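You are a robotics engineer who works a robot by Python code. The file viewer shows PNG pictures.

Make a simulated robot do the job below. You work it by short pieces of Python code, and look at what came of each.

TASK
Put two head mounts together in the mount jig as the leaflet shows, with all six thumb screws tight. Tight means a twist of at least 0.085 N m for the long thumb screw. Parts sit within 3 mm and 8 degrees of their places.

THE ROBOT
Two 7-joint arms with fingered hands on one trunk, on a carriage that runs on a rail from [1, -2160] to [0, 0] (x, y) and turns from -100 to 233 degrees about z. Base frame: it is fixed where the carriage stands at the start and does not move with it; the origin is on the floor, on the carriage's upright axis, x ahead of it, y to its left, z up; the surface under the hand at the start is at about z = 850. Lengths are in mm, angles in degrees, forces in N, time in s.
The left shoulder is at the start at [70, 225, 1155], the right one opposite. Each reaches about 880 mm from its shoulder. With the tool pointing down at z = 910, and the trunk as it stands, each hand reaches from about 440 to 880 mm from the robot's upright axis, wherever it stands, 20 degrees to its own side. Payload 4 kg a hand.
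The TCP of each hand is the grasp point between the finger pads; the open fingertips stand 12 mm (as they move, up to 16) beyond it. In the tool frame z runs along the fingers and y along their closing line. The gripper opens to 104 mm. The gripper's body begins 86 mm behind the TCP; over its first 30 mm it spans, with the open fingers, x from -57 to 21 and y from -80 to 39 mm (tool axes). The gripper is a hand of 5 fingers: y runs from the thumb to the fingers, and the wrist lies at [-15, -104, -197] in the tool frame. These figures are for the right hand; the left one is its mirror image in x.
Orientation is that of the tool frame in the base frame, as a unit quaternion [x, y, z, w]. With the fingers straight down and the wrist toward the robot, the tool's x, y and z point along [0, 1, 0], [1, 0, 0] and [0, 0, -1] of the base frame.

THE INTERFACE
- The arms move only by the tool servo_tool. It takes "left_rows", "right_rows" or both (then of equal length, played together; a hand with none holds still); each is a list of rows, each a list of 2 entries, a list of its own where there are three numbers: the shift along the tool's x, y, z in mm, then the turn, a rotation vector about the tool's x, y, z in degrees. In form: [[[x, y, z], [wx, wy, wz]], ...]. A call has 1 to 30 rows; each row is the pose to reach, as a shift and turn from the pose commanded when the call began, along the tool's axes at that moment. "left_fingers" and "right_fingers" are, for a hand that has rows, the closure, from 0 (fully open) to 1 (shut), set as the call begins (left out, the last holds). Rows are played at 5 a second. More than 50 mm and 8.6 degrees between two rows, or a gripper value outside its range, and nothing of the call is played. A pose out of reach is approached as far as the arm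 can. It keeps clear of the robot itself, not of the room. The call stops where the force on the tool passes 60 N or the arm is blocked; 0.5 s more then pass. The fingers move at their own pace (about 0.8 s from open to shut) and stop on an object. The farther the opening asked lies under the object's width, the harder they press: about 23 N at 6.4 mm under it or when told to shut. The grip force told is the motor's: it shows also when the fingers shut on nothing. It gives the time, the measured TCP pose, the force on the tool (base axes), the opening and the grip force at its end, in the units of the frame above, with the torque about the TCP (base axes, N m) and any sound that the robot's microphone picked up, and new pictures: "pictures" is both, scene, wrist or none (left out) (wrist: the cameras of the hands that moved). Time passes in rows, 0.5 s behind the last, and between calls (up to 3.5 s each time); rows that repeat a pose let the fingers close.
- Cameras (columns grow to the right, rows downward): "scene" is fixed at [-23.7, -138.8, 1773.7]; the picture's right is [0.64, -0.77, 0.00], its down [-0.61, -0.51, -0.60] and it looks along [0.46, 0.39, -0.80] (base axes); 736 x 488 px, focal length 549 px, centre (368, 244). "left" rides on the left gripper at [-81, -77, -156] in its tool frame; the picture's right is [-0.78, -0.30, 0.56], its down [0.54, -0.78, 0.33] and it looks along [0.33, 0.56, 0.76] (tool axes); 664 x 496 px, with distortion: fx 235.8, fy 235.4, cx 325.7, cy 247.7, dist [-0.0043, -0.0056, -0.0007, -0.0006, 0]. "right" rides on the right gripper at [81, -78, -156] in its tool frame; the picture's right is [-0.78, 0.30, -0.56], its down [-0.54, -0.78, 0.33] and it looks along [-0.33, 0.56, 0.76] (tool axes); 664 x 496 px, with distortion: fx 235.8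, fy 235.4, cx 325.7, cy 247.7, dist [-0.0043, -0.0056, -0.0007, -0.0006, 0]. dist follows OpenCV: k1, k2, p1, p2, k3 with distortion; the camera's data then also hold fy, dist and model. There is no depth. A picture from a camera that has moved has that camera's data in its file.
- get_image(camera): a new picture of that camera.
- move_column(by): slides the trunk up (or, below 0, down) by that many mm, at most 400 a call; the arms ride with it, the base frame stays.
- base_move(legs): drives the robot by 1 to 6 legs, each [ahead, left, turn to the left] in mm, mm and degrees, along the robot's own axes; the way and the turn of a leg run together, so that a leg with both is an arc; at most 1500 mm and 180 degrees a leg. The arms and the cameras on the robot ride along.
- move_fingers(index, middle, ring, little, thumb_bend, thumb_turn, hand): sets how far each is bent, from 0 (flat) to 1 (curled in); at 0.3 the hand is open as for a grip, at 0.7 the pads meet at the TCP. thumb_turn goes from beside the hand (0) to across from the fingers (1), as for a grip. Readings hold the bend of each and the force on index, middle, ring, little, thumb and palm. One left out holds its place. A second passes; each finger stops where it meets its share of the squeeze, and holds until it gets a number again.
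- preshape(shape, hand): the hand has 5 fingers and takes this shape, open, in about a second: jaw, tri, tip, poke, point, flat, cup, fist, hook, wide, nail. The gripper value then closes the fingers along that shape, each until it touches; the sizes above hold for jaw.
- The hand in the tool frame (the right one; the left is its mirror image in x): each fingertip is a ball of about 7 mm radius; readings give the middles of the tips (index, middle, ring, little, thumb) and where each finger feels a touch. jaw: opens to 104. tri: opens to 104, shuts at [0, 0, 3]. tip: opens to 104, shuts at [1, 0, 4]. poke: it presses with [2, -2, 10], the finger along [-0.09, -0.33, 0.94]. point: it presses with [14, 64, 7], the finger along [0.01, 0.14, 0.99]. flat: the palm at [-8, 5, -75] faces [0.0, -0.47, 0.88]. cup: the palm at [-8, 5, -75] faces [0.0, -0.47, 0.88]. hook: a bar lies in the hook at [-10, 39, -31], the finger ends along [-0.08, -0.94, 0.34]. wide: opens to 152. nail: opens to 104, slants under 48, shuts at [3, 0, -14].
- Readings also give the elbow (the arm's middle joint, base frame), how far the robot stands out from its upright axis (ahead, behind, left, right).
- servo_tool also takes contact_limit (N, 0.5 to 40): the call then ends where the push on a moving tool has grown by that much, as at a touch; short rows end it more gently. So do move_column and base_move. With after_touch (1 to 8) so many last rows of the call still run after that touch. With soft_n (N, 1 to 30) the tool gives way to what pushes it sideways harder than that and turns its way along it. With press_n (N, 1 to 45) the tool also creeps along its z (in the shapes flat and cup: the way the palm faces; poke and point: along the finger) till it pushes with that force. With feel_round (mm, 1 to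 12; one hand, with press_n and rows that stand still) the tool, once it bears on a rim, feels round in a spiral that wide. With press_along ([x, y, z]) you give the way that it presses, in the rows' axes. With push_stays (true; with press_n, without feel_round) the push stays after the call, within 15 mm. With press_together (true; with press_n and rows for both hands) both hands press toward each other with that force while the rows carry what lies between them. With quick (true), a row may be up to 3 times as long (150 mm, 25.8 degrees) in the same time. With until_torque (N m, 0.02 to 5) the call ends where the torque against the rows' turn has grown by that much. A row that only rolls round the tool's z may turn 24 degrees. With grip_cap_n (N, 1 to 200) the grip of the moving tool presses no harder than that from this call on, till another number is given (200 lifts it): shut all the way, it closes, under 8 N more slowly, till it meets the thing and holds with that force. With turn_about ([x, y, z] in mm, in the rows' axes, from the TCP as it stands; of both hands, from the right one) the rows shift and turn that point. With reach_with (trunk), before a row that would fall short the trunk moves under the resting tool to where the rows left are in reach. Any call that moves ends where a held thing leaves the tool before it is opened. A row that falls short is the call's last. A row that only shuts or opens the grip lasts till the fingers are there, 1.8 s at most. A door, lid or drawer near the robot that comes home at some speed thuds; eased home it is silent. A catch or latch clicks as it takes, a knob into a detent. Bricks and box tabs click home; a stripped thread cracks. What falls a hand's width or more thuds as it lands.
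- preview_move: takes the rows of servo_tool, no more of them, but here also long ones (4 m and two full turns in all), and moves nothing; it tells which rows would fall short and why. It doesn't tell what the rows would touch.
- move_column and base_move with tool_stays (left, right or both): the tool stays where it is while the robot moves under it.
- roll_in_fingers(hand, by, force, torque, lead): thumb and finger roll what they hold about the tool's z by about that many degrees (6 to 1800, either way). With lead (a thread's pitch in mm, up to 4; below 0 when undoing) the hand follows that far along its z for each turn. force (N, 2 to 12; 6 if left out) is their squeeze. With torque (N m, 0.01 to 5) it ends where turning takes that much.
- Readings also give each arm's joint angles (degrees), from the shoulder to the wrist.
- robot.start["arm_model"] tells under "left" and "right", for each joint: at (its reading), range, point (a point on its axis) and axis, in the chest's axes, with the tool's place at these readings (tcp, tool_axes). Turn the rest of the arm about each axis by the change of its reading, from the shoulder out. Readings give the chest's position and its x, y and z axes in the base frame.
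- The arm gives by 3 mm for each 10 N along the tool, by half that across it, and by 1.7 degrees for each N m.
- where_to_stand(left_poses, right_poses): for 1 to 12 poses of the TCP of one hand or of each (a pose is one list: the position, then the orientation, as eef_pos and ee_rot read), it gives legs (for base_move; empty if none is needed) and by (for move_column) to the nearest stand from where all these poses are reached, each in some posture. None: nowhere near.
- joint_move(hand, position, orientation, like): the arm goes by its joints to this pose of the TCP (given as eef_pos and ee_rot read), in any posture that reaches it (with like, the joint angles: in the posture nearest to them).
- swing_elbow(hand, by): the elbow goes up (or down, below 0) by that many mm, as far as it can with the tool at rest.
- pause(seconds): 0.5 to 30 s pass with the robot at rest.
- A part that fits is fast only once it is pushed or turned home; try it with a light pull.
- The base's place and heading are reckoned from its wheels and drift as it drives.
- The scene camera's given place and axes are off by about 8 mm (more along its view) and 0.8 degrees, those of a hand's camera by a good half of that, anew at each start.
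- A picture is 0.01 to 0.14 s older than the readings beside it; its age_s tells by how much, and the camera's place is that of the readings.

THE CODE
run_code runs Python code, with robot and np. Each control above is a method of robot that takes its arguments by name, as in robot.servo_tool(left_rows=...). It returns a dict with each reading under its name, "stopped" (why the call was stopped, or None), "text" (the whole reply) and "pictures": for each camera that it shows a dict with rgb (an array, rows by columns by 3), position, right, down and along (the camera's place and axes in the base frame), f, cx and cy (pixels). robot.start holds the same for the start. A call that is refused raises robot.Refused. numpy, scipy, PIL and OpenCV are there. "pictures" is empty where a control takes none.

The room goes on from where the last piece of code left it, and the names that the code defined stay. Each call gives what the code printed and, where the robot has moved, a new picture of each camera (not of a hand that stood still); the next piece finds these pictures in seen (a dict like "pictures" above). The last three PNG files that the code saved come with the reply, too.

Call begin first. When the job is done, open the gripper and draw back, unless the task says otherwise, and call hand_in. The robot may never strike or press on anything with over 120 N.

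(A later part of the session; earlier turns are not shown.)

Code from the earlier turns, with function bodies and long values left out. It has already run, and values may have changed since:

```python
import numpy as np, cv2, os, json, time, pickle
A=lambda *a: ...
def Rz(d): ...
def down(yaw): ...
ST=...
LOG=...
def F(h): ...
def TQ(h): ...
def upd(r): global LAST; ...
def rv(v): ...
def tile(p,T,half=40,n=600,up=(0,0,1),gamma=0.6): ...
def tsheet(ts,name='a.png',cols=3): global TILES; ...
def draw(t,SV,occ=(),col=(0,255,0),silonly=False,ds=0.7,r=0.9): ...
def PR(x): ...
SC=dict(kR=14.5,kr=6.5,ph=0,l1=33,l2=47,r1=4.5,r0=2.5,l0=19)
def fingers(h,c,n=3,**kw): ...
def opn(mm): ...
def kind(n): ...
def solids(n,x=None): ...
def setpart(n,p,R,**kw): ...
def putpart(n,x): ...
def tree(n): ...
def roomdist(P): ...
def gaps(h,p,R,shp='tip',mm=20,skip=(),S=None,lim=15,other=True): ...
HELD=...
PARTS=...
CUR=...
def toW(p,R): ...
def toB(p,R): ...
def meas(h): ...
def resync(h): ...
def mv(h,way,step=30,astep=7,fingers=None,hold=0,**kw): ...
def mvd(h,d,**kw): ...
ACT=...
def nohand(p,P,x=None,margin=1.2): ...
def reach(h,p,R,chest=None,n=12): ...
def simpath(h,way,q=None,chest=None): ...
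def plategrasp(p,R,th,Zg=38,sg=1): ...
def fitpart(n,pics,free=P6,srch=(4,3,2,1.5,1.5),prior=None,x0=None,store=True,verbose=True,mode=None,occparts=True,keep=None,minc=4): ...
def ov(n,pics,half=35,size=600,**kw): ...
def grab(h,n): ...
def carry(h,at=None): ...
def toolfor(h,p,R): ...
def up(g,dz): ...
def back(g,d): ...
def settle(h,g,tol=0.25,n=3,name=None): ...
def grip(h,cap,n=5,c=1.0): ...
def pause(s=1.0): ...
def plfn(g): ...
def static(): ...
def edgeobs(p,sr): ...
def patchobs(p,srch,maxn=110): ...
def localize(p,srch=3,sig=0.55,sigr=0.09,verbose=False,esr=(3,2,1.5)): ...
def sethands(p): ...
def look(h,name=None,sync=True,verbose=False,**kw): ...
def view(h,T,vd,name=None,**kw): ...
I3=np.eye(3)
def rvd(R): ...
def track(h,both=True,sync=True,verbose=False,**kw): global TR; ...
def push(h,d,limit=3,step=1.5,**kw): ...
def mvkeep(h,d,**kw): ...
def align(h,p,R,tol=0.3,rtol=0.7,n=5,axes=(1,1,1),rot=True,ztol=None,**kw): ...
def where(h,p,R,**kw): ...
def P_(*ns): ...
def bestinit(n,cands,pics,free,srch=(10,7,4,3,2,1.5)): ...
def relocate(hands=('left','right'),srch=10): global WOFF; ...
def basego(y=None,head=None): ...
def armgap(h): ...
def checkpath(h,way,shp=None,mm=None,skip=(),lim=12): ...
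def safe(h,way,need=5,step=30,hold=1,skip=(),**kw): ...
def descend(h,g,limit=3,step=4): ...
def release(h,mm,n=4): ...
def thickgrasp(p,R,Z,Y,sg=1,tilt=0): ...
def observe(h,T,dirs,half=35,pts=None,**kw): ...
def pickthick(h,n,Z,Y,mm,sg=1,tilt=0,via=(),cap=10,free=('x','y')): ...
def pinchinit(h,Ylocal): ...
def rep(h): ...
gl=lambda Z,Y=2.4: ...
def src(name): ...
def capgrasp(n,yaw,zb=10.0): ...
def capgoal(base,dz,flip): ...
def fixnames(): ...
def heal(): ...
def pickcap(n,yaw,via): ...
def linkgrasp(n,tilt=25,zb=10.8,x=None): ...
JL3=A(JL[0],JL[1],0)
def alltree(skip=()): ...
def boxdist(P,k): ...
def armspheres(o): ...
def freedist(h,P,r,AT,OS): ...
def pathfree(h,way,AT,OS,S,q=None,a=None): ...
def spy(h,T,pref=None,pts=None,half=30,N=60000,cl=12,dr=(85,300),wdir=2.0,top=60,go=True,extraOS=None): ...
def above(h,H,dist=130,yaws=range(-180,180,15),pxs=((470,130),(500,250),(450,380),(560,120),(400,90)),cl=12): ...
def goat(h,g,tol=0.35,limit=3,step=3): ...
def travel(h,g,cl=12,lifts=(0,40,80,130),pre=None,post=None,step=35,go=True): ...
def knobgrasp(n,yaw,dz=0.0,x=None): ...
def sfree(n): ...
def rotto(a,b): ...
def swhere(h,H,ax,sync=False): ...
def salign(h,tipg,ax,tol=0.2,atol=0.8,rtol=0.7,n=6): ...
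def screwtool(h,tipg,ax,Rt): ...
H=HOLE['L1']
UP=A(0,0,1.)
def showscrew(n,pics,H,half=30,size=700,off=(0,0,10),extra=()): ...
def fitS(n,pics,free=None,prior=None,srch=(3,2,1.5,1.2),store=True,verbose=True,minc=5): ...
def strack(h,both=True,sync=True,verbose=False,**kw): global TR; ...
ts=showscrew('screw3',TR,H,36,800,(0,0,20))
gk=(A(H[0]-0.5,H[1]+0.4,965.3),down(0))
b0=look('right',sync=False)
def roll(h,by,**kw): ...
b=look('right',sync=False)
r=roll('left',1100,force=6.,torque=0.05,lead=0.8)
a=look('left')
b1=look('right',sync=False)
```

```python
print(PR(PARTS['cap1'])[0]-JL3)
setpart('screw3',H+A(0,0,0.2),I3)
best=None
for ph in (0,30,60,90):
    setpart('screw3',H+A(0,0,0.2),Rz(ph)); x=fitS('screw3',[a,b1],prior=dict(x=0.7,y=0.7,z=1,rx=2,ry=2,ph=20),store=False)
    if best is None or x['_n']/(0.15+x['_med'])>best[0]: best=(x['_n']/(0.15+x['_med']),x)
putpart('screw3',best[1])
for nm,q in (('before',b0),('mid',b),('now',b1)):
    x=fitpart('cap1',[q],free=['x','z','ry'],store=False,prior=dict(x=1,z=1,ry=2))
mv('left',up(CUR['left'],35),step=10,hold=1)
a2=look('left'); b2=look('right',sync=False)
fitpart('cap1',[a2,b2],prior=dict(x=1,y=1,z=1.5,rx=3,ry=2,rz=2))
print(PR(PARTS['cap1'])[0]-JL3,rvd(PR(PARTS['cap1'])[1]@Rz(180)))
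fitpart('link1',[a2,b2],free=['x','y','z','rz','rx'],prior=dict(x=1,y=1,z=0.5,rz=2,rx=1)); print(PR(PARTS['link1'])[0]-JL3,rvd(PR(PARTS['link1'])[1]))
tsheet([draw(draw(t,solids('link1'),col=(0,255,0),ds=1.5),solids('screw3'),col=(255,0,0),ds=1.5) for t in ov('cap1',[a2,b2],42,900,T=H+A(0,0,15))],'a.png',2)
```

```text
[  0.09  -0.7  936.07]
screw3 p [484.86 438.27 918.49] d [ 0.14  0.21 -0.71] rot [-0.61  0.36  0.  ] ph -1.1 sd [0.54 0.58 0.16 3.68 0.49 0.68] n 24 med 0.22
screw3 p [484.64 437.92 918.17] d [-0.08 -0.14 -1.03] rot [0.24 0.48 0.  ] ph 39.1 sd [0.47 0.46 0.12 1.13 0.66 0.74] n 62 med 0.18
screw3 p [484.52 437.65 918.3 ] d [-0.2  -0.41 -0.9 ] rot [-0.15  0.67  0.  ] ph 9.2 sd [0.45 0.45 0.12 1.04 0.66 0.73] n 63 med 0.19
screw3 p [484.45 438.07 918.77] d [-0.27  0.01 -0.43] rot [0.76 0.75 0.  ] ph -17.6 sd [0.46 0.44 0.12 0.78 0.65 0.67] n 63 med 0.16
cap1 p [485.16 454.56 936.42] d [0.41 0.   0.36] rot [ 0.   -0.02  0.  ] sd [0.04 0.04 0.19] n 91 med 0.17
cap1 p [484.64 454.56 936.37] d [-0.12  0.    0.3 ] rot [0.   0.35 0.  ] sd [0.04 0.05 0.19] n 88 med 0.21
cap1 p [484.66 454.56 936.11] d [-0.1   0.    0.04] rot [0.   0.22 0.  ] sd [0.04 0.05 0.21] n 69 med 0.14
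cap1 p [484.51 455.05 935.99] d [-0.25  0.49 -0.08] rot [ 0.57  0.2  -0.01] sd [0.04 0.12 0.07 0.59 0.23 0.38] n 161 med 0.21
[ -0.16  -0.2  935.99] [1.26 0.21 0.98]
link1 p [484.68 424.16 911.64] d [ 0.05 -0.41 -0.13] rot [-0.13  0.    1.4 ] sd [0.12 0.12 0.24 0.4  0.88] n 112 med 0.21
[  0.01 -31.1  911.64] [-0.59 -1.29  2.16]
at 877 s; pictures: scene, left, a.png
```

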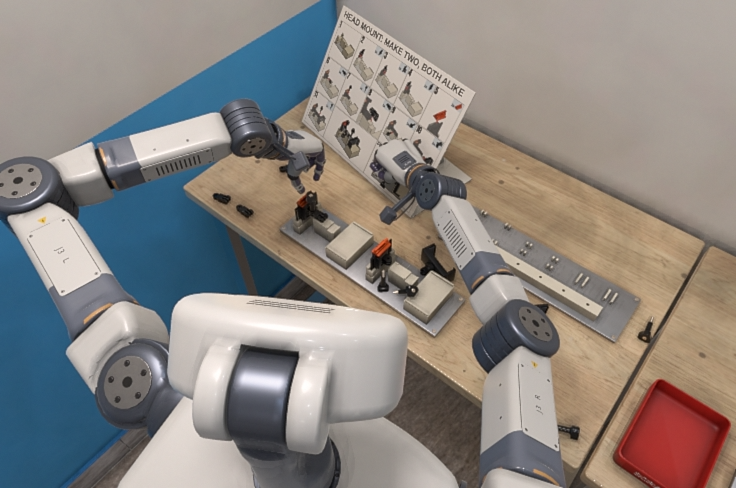

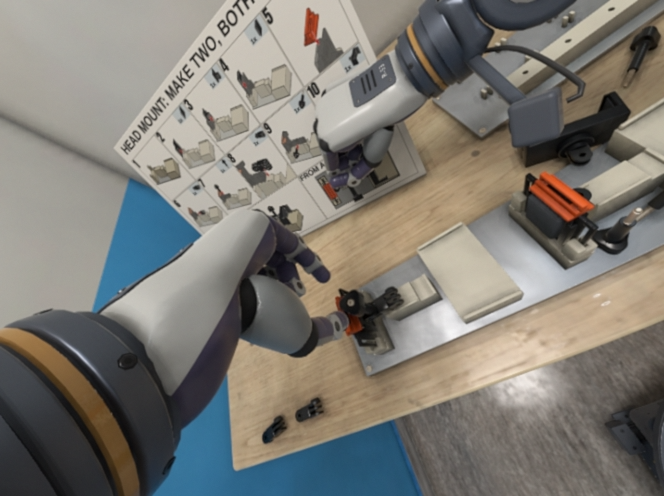

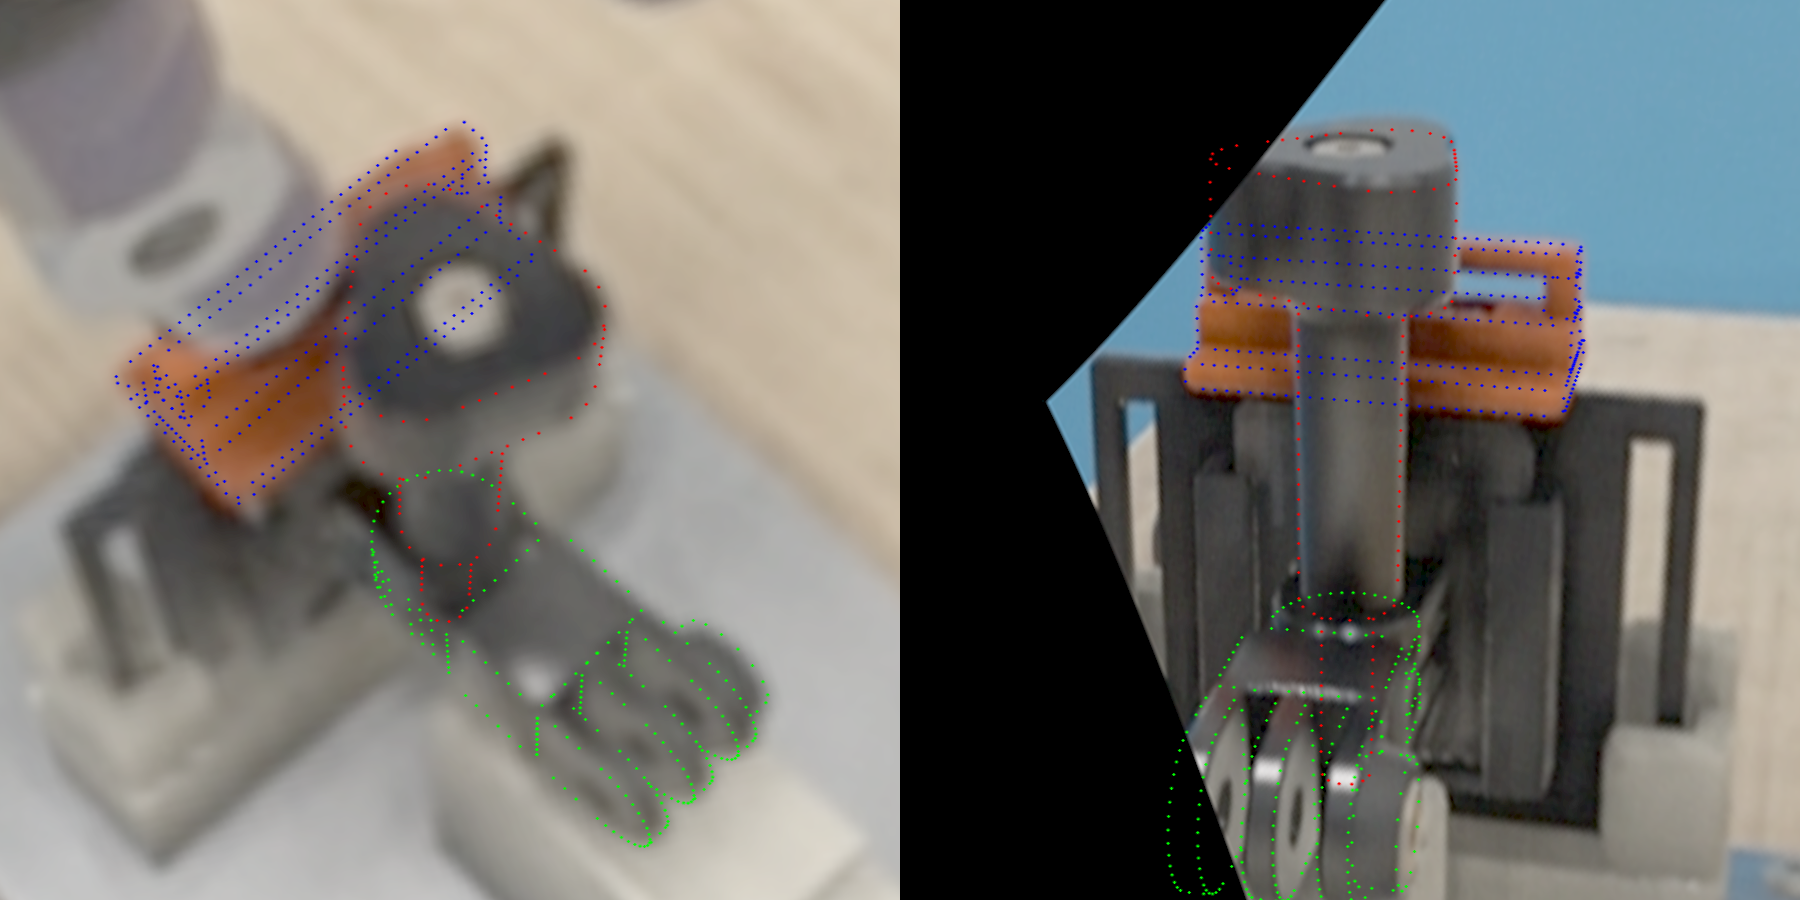

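```python
def presscap(h,n,X=-21,limit=14):
    pc_,Rc_=PR(PARTS[n]); top_=pc_+Rc_[:,2]*14
    gp=(top_+A(X,2.3,13+3),down(0)); print(gaps(h,*up(gp,-3),mm=5,skip=[n]))
    fingers(h,opn(5)); mv(h,[up(gp,20),gp],step=10,hold=1); goat(h,gp,tol=0.6)
    r=push(h,(0,0,-11),limit=limit,step=1.5); print(ST[h+'_finger forces'],ST[h+'_touch']); return r
r=presscap('left','cap1')
a=look('left',sync=False); b=look('right',sync=False)
fitpart('cap1',[a,b],prior=dict(x=1,y=1,z=1.5,rx=3,ry=2,rz=2)); print(PR(PARTS['cap1'])[0]-JL3)
tsheet(ov('cap1',[a,b],36,700,T=H+A(0,10,25)),'a.png',2)
```

```text
{'baseA': (9.5, [0, 9, 4]), 'screw3': (1.8, [0, 17, -3])}
  at goal err (tool axes) [-0.44 -0.48  0.17] rot [-0.01 -0.16 -0.19] F [ 0.5 -0.1 -1.1]
  >> heard: snap
 push moved [-0.57 -0.55 -5.01] F [ 2.1 -1.3  9.7] T [-0.02 -0.15  0.  ] stop None open 7.9
[9.9, 0.1, 0.1, 0.0, 0.0, 0.0] [[-3.0, 9.7, 11.6], None, None, None, None]
cap1 p [484.36 453.88 936.08] d [-0.15 -1.17  0.09] rot [-0.08 -0.25  0.21] sd [0.05 0.15 0.08 0.64 0.25 0.47] n 140 med 0.22
[ -0.31  -1.37 936.08]
at 883 s; pictures: scene, left, a.png
```

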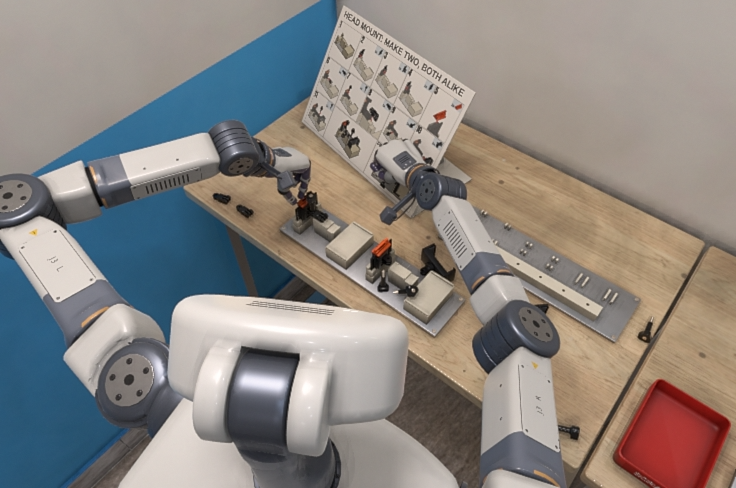

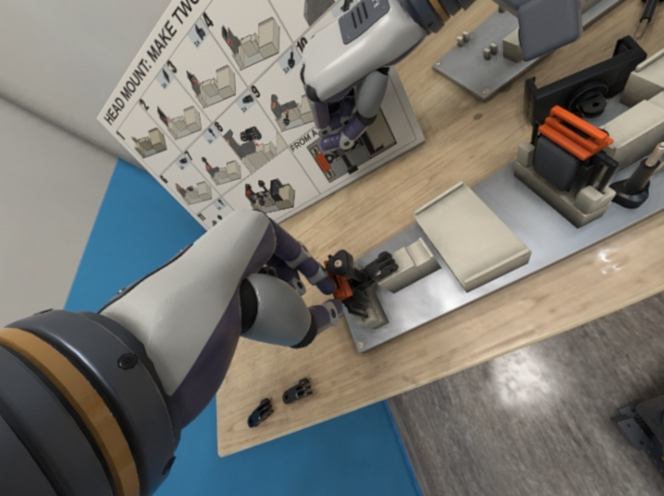

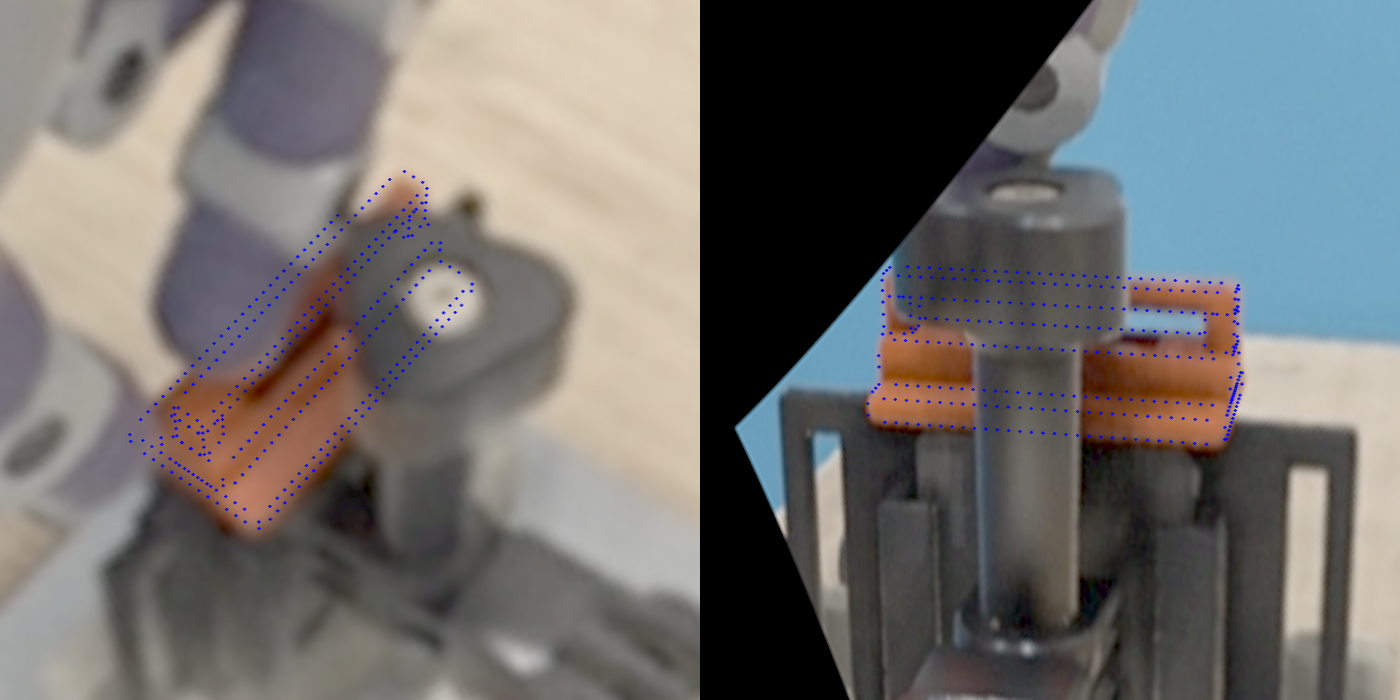

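```python
code=r'''
def wrench(h,n=4):
    W=[]
    for i in range(n):
        r=upd(robot.pause(seconds=0.5)); W.append(np.r_[ST.get(h+'_mean force',F(h)),TQ(h)])
    return np.mean(W,0)
def turn(h,c,ax,deg,adv=0,step=8,**kw):
    p0,Ra=CUR[h]; n=max(1,int(np.ceil(abs(deg)/step))); way=[]
    for i in range(1,n+1):
        Q=rv(np.radians(deg*i/n)*ax); way.append((c+Q@(p0-c)+ax*adv*i/n,Q@Ra))
    return mv(h,way,step=50,astep=8.5,**kw)
def wind(h,c,ax,goal,W0,step=4,maxdeg=50,n=3):
    tot=0
    while tot<maxdeg:
        r=turn(h,c,ax,step,hold=1); tot+=step; W=wrench(h,n)-W0; p=meas(h)[0]
        tq=-(W[3:]+np.cross((p-c)/1000,W[:3]))@ax
        print('  turned %.0f torque %.3f'%(tot,tq),'F',W[:3].round(1),'T',W[3:].round(3),'open',ST[h+'_opening'],ST[h+'_finger forces'])
        if tq>goal or r['stopped'] or r['short'] or 'heard' in r: break
    return tot,tq
'''
open('/workdir/lib28.py','w').write(code); exec(code)
mv('left',up(CUR['left'],30),step=10,hold=1); fingers('left',opn(30))
a=look('left'); b=look('right',sync=False); fitS('screw3',[a,b],prior=dict(x=0.7,y=0.7,z=0.5,rx=1,ry=1,ph=10))
ps,Rs=PR(PARTS['screw3']); K=ps+Rs[:,2]*38; print(K-JL3,np.degrees(np.arctan2(Rs[1,0],Rs[0,0])))
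gk=(A(K[0]-0.5,K[1]+0.4,962.5),down(20)); print(gaps('left',*gk,mm=30))
mv('left',[up(gk,22),up(gk,10)],step=10,hold=1); look('left'); goat('left',gk,tol=0.5)
W0=wrench('left',8); print(W0)
grip('left',12,n=6); W=wrench('left',4); print(W-W0)
b0=look('right',sync=False)
wind('left',K,A(0,0,-1.),0.06,W0,step=4,maxdeg=24)
b1=look('right',sync=False); a=look('left',sync=False)
tsheet([tile(q,H+A(0,0,22),34,620,gamma=0.5) for q in (b0,b1,a)],'a.png',3)
```

```text
screw3 p [484.12 437.82 918.97] d [-0.33 -0.25  0.2 ] rot [0.36 0.42 0.  ] ph -0.0 sd [0.37 0.32 0.1  0.77 0.48 0.52] n 82 med 0.11
[  0.22 -18.18 956.95] 72.3943036713766
{'baseA': (14.6, [0, 22, 4]), 'cap1': (4.4, [0, 22, 4]), 'screw3': (3.1, [0, -23, 3])}
  at goal err (tool axes) [ 0.2   0.04 -0.12] rot [ 0.18  0.02 -0.04] F [-0.3 -0.4  0.2]
[-0.03  0.08  0.01 -0.01  0.    0.  ]
grip left open 20.1 force 11.9 [10.2, 0.1, 0.0, 0.0, 10.2, 0.0] tips [-1.5, 14.4, 2.7] [-0.3, -16.6, 1.9] F [-0.4  0.1 -0.1]
[-0.01  0.05  0.03  0.03 -0.    0.  ]
  turned 4 torque 0.008 F [-0.5 -0.1  0.2] T [0.03 0.02 0.01] open 19.4 [9.9, 0.1, 0.0, 0.1, 10.4, 0.0]
  turned 8 torque 0.031 F [-0.5 -0.1  0.2] T [0.01 0.01 0.03] open 19.5 [10.0, 0.0, 0.1, 0.0, 10.5, 0.0]
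  turned 12 torque 0.051 F [-0.7  0.3  0.3] T [0.02 0.   0.05] open 18.4 [9.9, 0.0, 0.0, 0.1, 9.1, 0.0]
  turned 16 torque 0.057 F [0.1 0.2 0.1] T [ 0.02 -0.    0.06] open 18.7 [9.8, 0.1, 0.1, 0.1, 8.2, 0.0]
  turned 20 torque 0.047 F [ 0.1  0.6 -0. ] T [0.03 0.   0.05] open 18.7 [10.0, 0.0, 0.0, 0.1, 8.2, 0.0]
  turned 24 torque 0.101 F [0.2 0.7 0.2] T [ 0.03 -0.01  0.1 ] open 18.6 [10.3, 0.0, 0.1, 0.1, 8.4, 0.0]
at 910 s; pictures: scene, left, a.png
```

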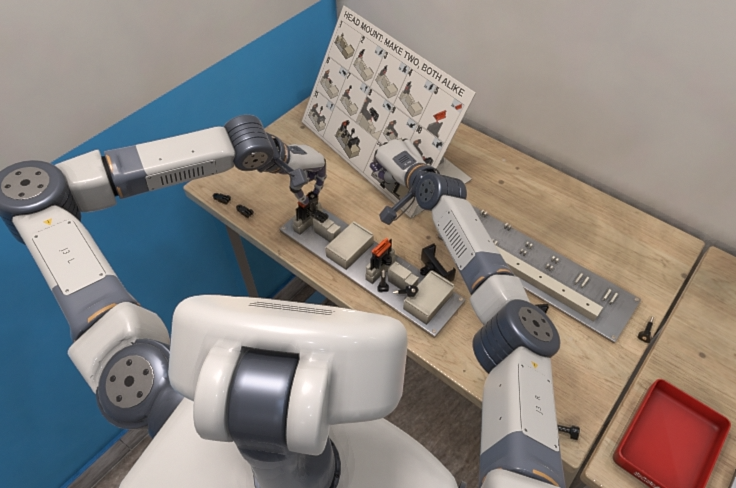

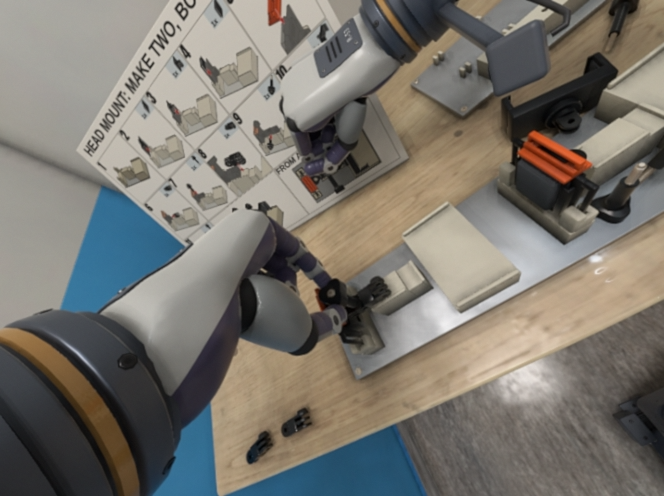

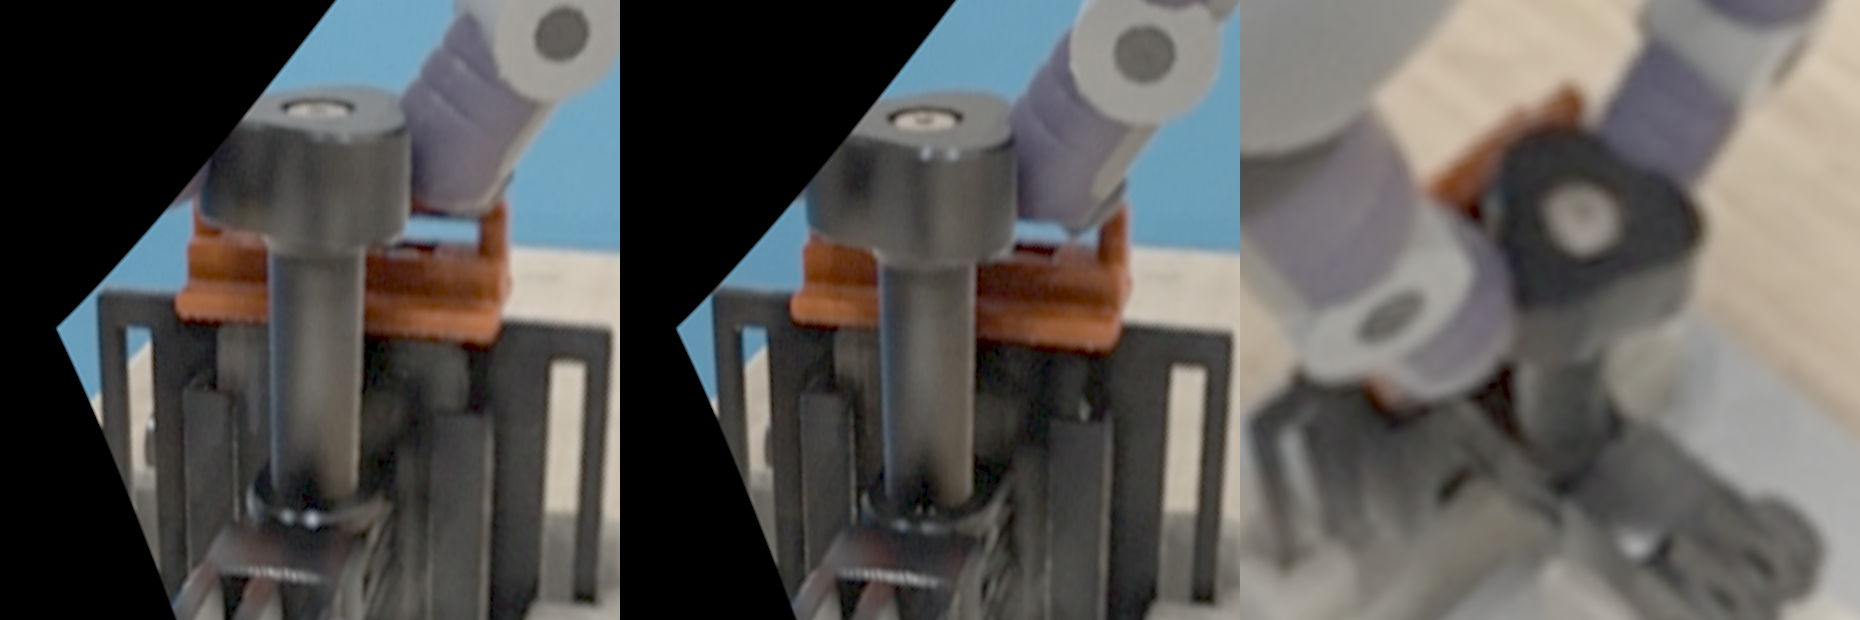

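```python
W=wrench('left',8)-W0; print(W.round(3))
wind('left',K,A(0,0,-1.),0.135,W0,step=3,maxdeg=21,n=5)
b2=look('right',sync=False); a2=look('left',sync=False)
print(ST['left_fingertips'])
tsheet([tile(q,H+A(0,0,22),34,470,gamma=0.5) for q in (b1,b2,a,a2)],'a.png',4)
```

```text
[ 0.02  0.69  0.2   0.03 -0.01  0.1 ]
  turned 3 torque -0.038 F [0.9 2.4 1.2] T [ 0.02 -0.   -0.03] open 14.8 [8.4, 0.1, 0.0, 0.0, 10.9, 0.0]
  turned 6 torque -0.058 F [0.4 3.7 1.4] T [ 0.03 -0.   -0.06] open 14.0 [7.2, 0.0, 0.0, 0.0, 11.1, 0.1]
  turned 9 torque -0.068 F [0.7 3.9 2.2] T [ 0.02 -0.01 -0.06] open 13.4 [7.7, 0.1, 0.0, 0.0, 10.2, 0.0]
  turned 12 torque -0.029 F [0.6 3.5 1.9] T [ 0.03 -0.02 -0.03] open 13.3 [8.4, 0.0, 0.1, 0.0, 9.7, 0.0]
  turned 15 torque -0.007 F [0.5 3.4 2.3] T [ 0.03 -0.01 -0.01] open 13.1 [8.4, 0.0, 0.0, 0.0, 8.6, 0.0]
  turned 18 torque 0.016 F [0.5 3.3 1.7] T [ 0.01 -0.    0.01] open 13.1 [8.9, 0.0, 0.1, 0.0, 7.9, 0.0]
  turned 21 torque 0.064 F [0.4 3.1 1.8] T [ 0.04 -0.01  0.06] open 12.9 [10.2, 0.0, 0.0, 0.0, 7.5, 0.0]
[[-1.0, 9.5, 2.7], [9.5, -2.2, -59.1], [26.2, -3.8, -65.2], [37.6, -6.5, -71.2], [-1.4, -13.2, 2.4]]
at 936 s; pictures: scene, left, a.png
```

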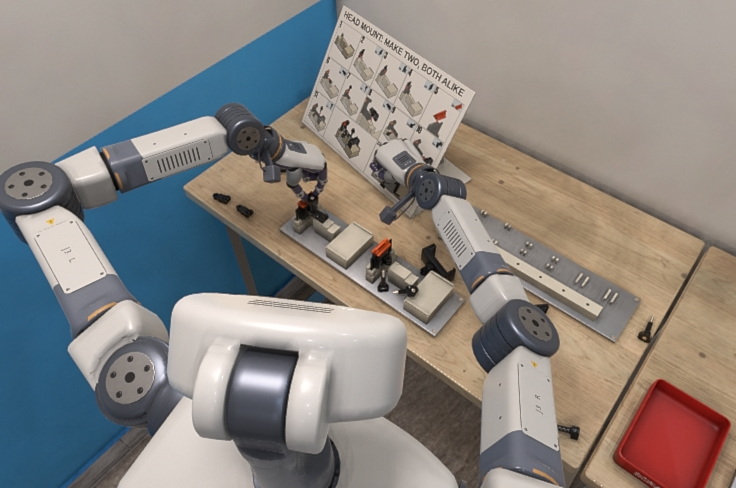

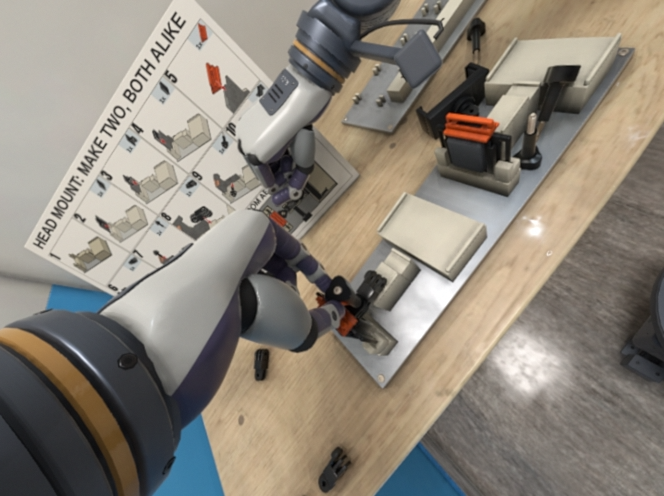

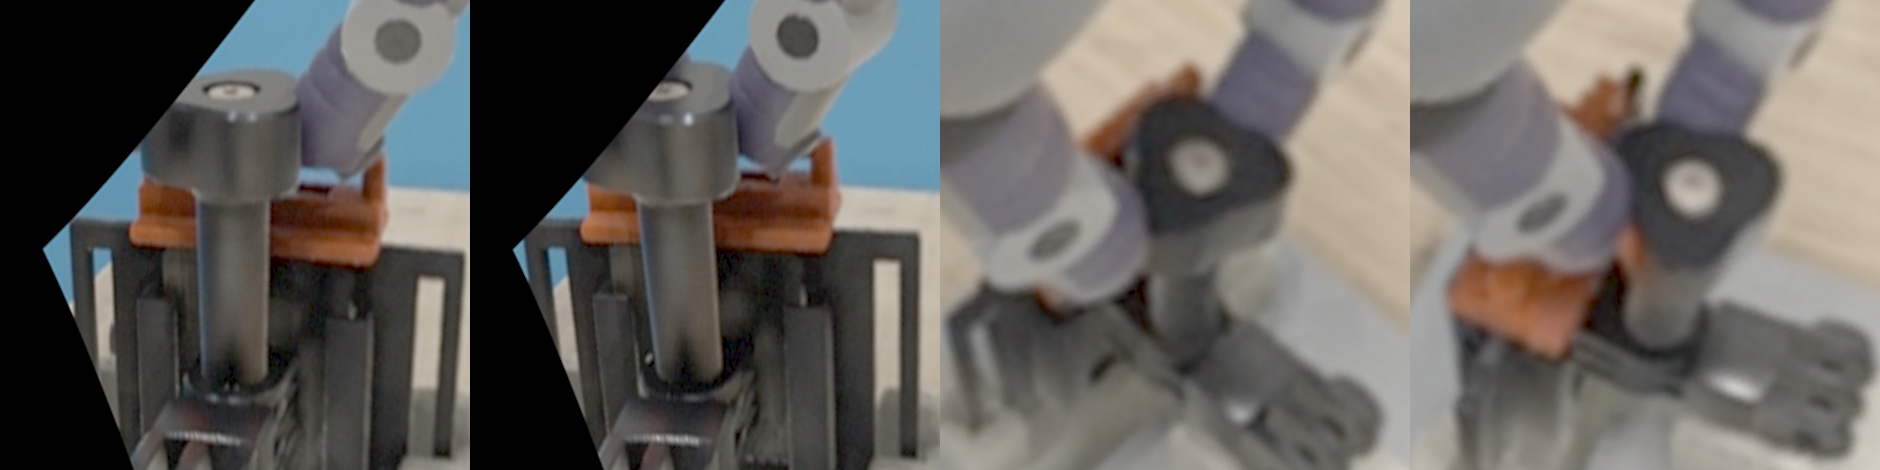

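```python
fingers('left',opn(18),3); print(F('left')); r=fingers('left',opn(30),3)
mv('left',up(CUR['left'],30),step=10,hold=1)
a=look('left'); b=look('right',sync=False)
def knobfit(n,pics,phs=(0,-20,20),prior=dict(x=1,y=1,z=0.5,rx=1.5,ry=1.5,rz=1.5,ph=15)):
    p0,R0=PR(PARTS[n]); best=None
    for ph in phs:
        setpart(n,p0,R0@Rz(ph)); fr=sfree(n); x=fitS(n,pics,prior={k:prior[k] for k in fr},store=False,verbose=False); sc_=x['_n']/(0.15+x['_med'])
        if best is None or sc_>best[0]: best=(sc_,x)
    putpart(n,best[1]); p,R=PR(PARTS[n]); print(n,'shoulder',p,'d',p-p0,'axis',R[:,2],'turned %.1f'%(-(rvd(R0.T@R)[2])),'n',best[1]['_n'],'med %.2f'%best[1]['_med']); return p,R
ps,Rs=knobfit('screw3',[a,b]); print(np.degrees(np.arctan2(Rs[1,0],Rs[0,0])))
fitpart('cap1',[a,b],prior=dict(x=1,y=1,z=1.5,rx=3,ry=2,rz=2)); print(PR(PARTS['cap1'])[0]-JL3,rvd(PR(PARTS['cap1'])[1]@Rz(180)))
fitpart('link1',[a,b],free=['x','y','z','rz','rx'],prior=dict(x=1,y=1,z=0.5,rz=2,rx=1)); print(PR(PARTS['link1'])[0]-JL3,rvd(PR(PARTS['link1'])[1]))
tsheet([draw(draw(t,solids('link1'),col=(0,255,0),ds=1.5),solids('screw3'),col=(255,0,0),ds=1.5) for t in ov('cap1',[a,b],42,900,T=H+A(0,0,15))],'a.png',2)
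```

```text
[1.7 1.5 1.9]
screw3 shoulder [483.79 437.24 918.7 ] d [-0.32 -0.58 -0.27] axis [0.01 0.01 1.  ] turned 0.9 n 79 med 0.11
71.55206255433512
cap1 p [484.38 455.17 936.13] d [0.03 1.29 0.04] rot [-0.11  0.36 -0.18] sd [0.04 0.1  0.06 0.57 0.23 0.35] n 167 med 0.19
[ -0.29  -0.08 936.13] [1.07 0.31 1.01]
link1 p [484.47 423.84 911.65] d [-0.21 -0.32  0.  ] rot [ 0.01  0.   -0.14] sd [0.12 0.1  0.21 0.4  0.85] n 104 med 0.11
[ -0.2  -31.42 911.65] [-0.58 -1.29  2.02]
at 940 s; pictures: scene, left, a.png
```

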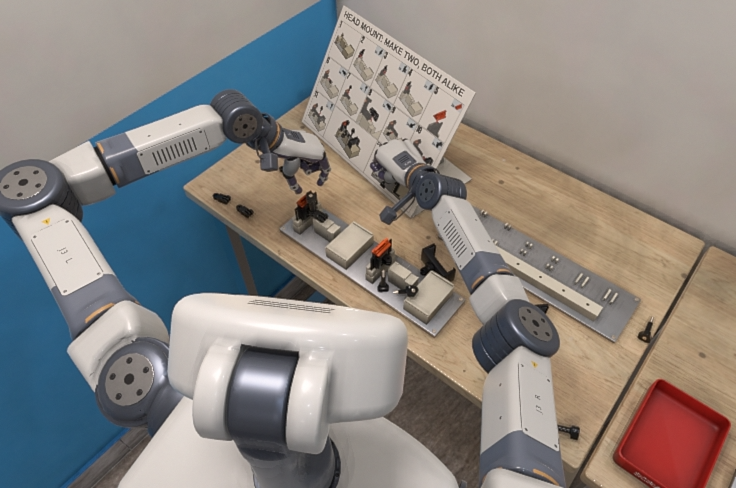

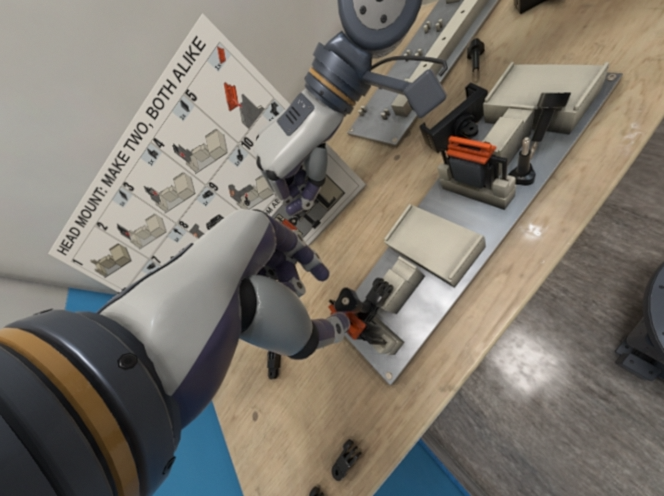

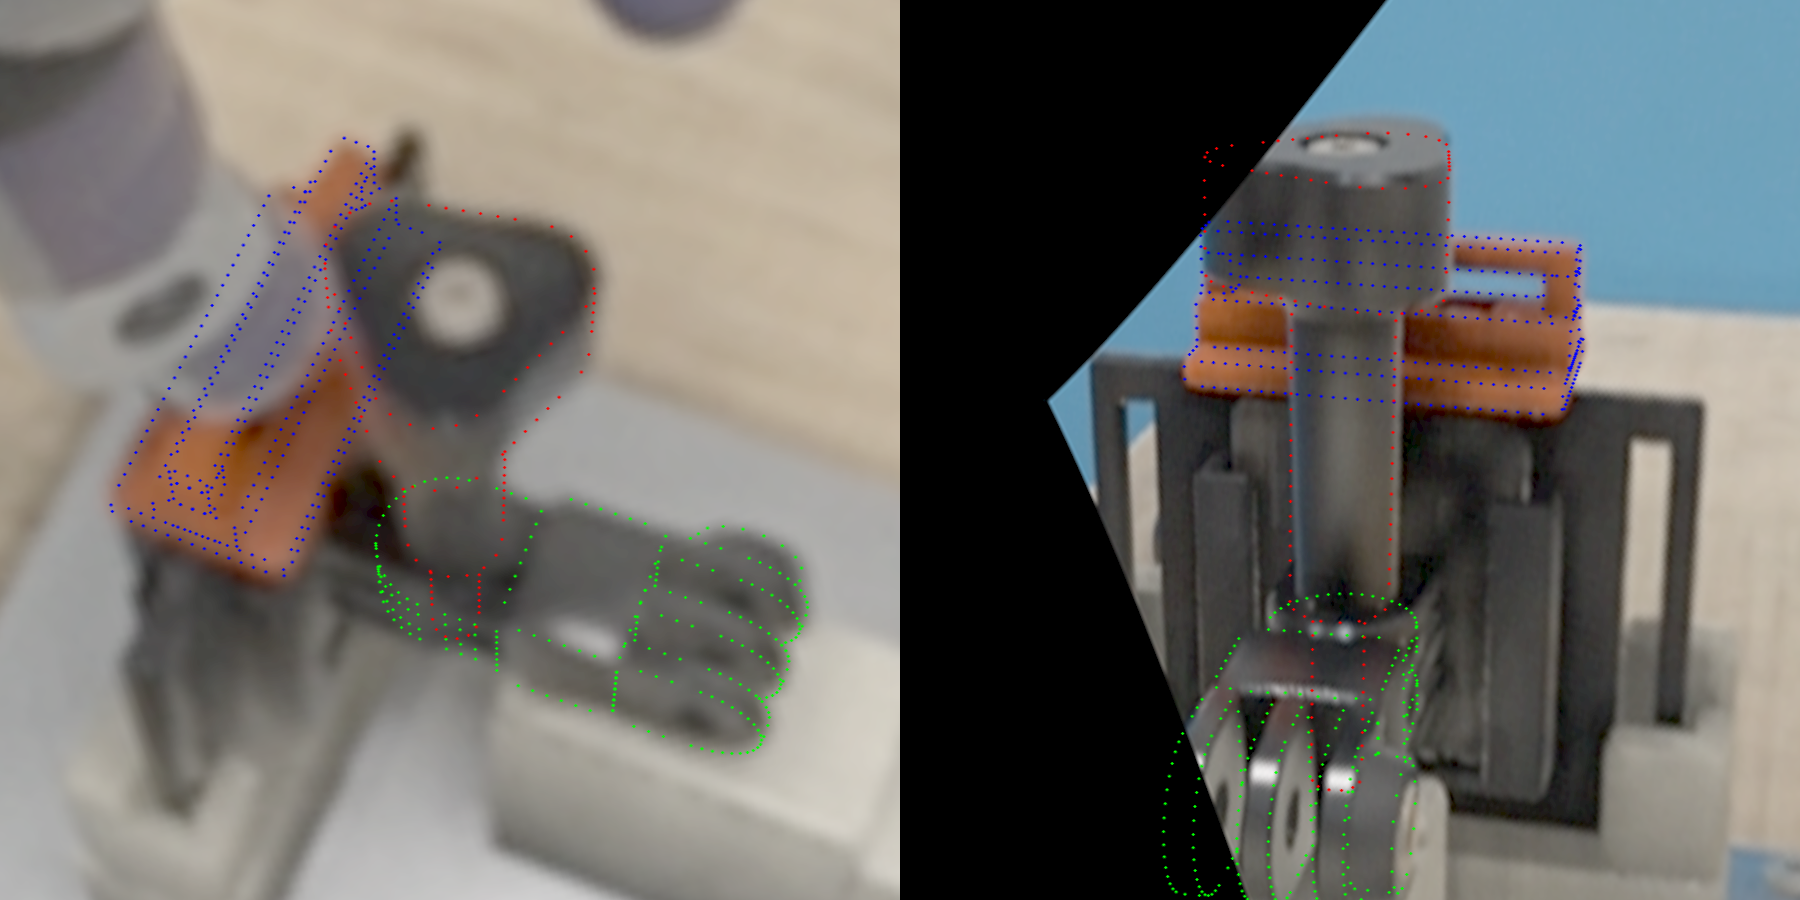

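```python
code=r'''
def wind(h,c,ax,goal,W0,step=4,maxdeg=50,n=3,slip=2.2):
    tot=0; gap=lambda: np.linalg.norm(A(ST[h+'_fingertips'][0])-A(ST[h+'_fingertips'][4])); o0=gap(); best=0
    while tot<maxdeg:
        r=turn(h,c,ax,step,hold=1); tot+=step; W=wrench(h,n)-W0; p=meas(h)[0]
        tq=-(W[3:]+np.cross((p-c)/1000,W[:3]))@ax
        print('  turned %.0f torque %.3f'%(tot,tq),'F',W[:3].round(1),'T',W[3:].round(3),'gap %.1f'%gap(),ST[h+'_finger forces'])
        if tq>goal:
            W=wrench(h,6)-W0; t2=-(W[3:]+np.cross((p-c)/1000,W[:3]))@ax; print('  confirm %.3f'%t2); best=max(best,t2)
            if t2>goal-0.01: break
        if r['stopped'] or r['short'] or 'heard' in r or gap()<o0-slip or tq<best-0.05: break
        best=max(best,tq)
    return tot,tq
'''
open('/workdir/lib28.py','a').write(code); exec(code)
K=ps+Rs[:,2]*38+A(0.2,0.3,0); Rt=down(26); gk=(A(K[0],K[1],962.0)+Rt@A(0.8,-1.2,0),Rt); print(K-JL3,gaps('left',*gk,mm=29))
mv('left',[up(gk,24),up(gk,12)],step=10,hold=1); fingers('left',opn(29)); look('left'); goat('left',gk,tol=0.5)
W0=wrench('left',8); print(W0)
grip('left',22,n=6,c=opn(14)); W=wrench('left',4); print((W-W0).round(3))
b0=look('right',sync=False)
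wind('left',K,A(0,0,-1.),0.13,W0,step=3,maxdeg=27)
b1=look('right',sync=False); a=look('left',sync=False)
tsheet([tile(q,H+A(0,0,22),34,620,gamma=0.5) for q in (b0,b1,a)],'a.png',3)
```

```text
[ -0.17 -17.18 956.69] {'baseA': (11.8, [0, 21, 4]), 'cap1': (2.9, [0, 21, 4]), 'screw3': (3.2, [0, -22, 3])}
  at goal err (tool axes) [ 0.27 -0.07  0.29] rot [0.02 0.05 0.05] F [-0.6  0.   0.2]
[-0.01 -0.05 -0.08  0.   -0.    0.  ]
grip left open 19.1 force 13.4 [10.1, 0.0, 0.0, 0.0, 10.1, 0.0] tips [-1.5, 16.9, 4.0] [-0.6, -15.1, 3.3] F [-0.5  0.1 -0.8]
[-0.02  0.18  0.06  0.   -0.   -0.01]
  turned 3 torque 0.010 F [ 0.1 -0.3  0.3] T [-0.    0.01  0.01] gap 31.1 [13.5, 0.1, 0.0, 0.0, 13.7, 0.0]
  turned 6 torque 0.030 F [-0.  -0.2  0.2] T [-0.    0.    0.03] gap 31.5 [15.2, 0.1, 0.0, 0.1, 16.0, 0.0]
  turned 9 torque 0.047 F [ 0.2 -0.3 -0.1] T [-0.01 -0.03  0.05] gap 27.7 [19.7, 0.1, 0.0, 0.0, 16.5, 0.1]
at 960 s; pictures: scene, left, a.png
```

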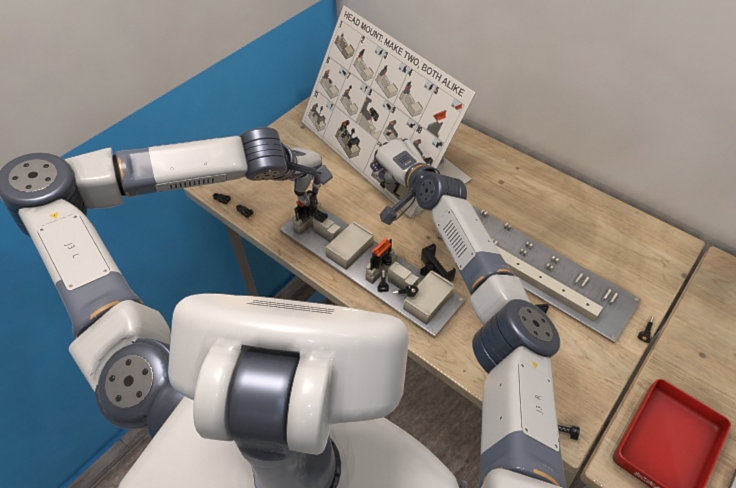

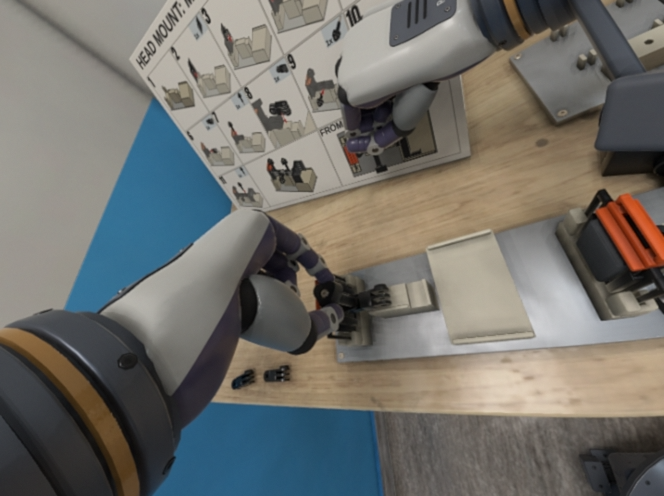

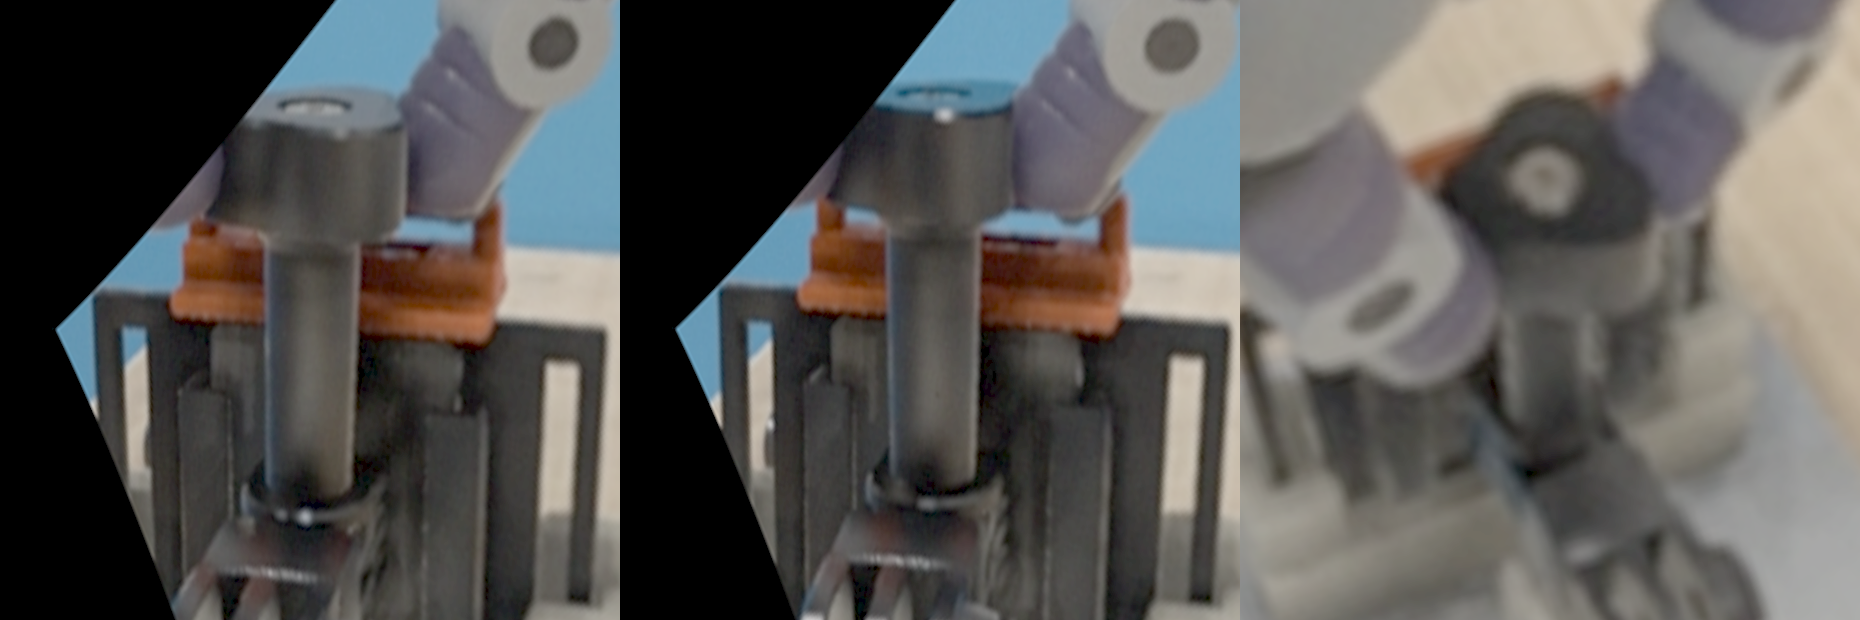

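```python
mv('left',CUR['left'][0]+A(0,0,-1.2),hold=2); print((wrench('left',4)-W0).round(3),ST['left_finger forces'],ST['left_fingertips'][0],ST['left_fingertips'][4])
wind('left',K,A(0,0,-1.),0.13,W0,step=3,maxdeg=24,slip=3)
b2=look('right',sync=False); a=look('left',sync=False)
tsheet([tile(q,H+A(0,0,22),34,620,gamma=0.5) for q in (b1,b2,a)],'a.png',3)
```

```text
[ 1.1  -1.69  1.6  -0.01 -0.03 -0.14] [14.3, 0.0, 0.0, 0.0, 11.3, 0.0] [0.0, 14.8, 3.0] [-2.5, -13.7, 3.8]
  turned 3 torque -0.055 F [ 0.5 -2.7  2.3] T [-0.02  0.   -0.06] gap 28.0 [12.2, 0.1, 0.0, 0.0, 11.8, 0.1]
at 966 s; pictures: scene, left, a.png
```

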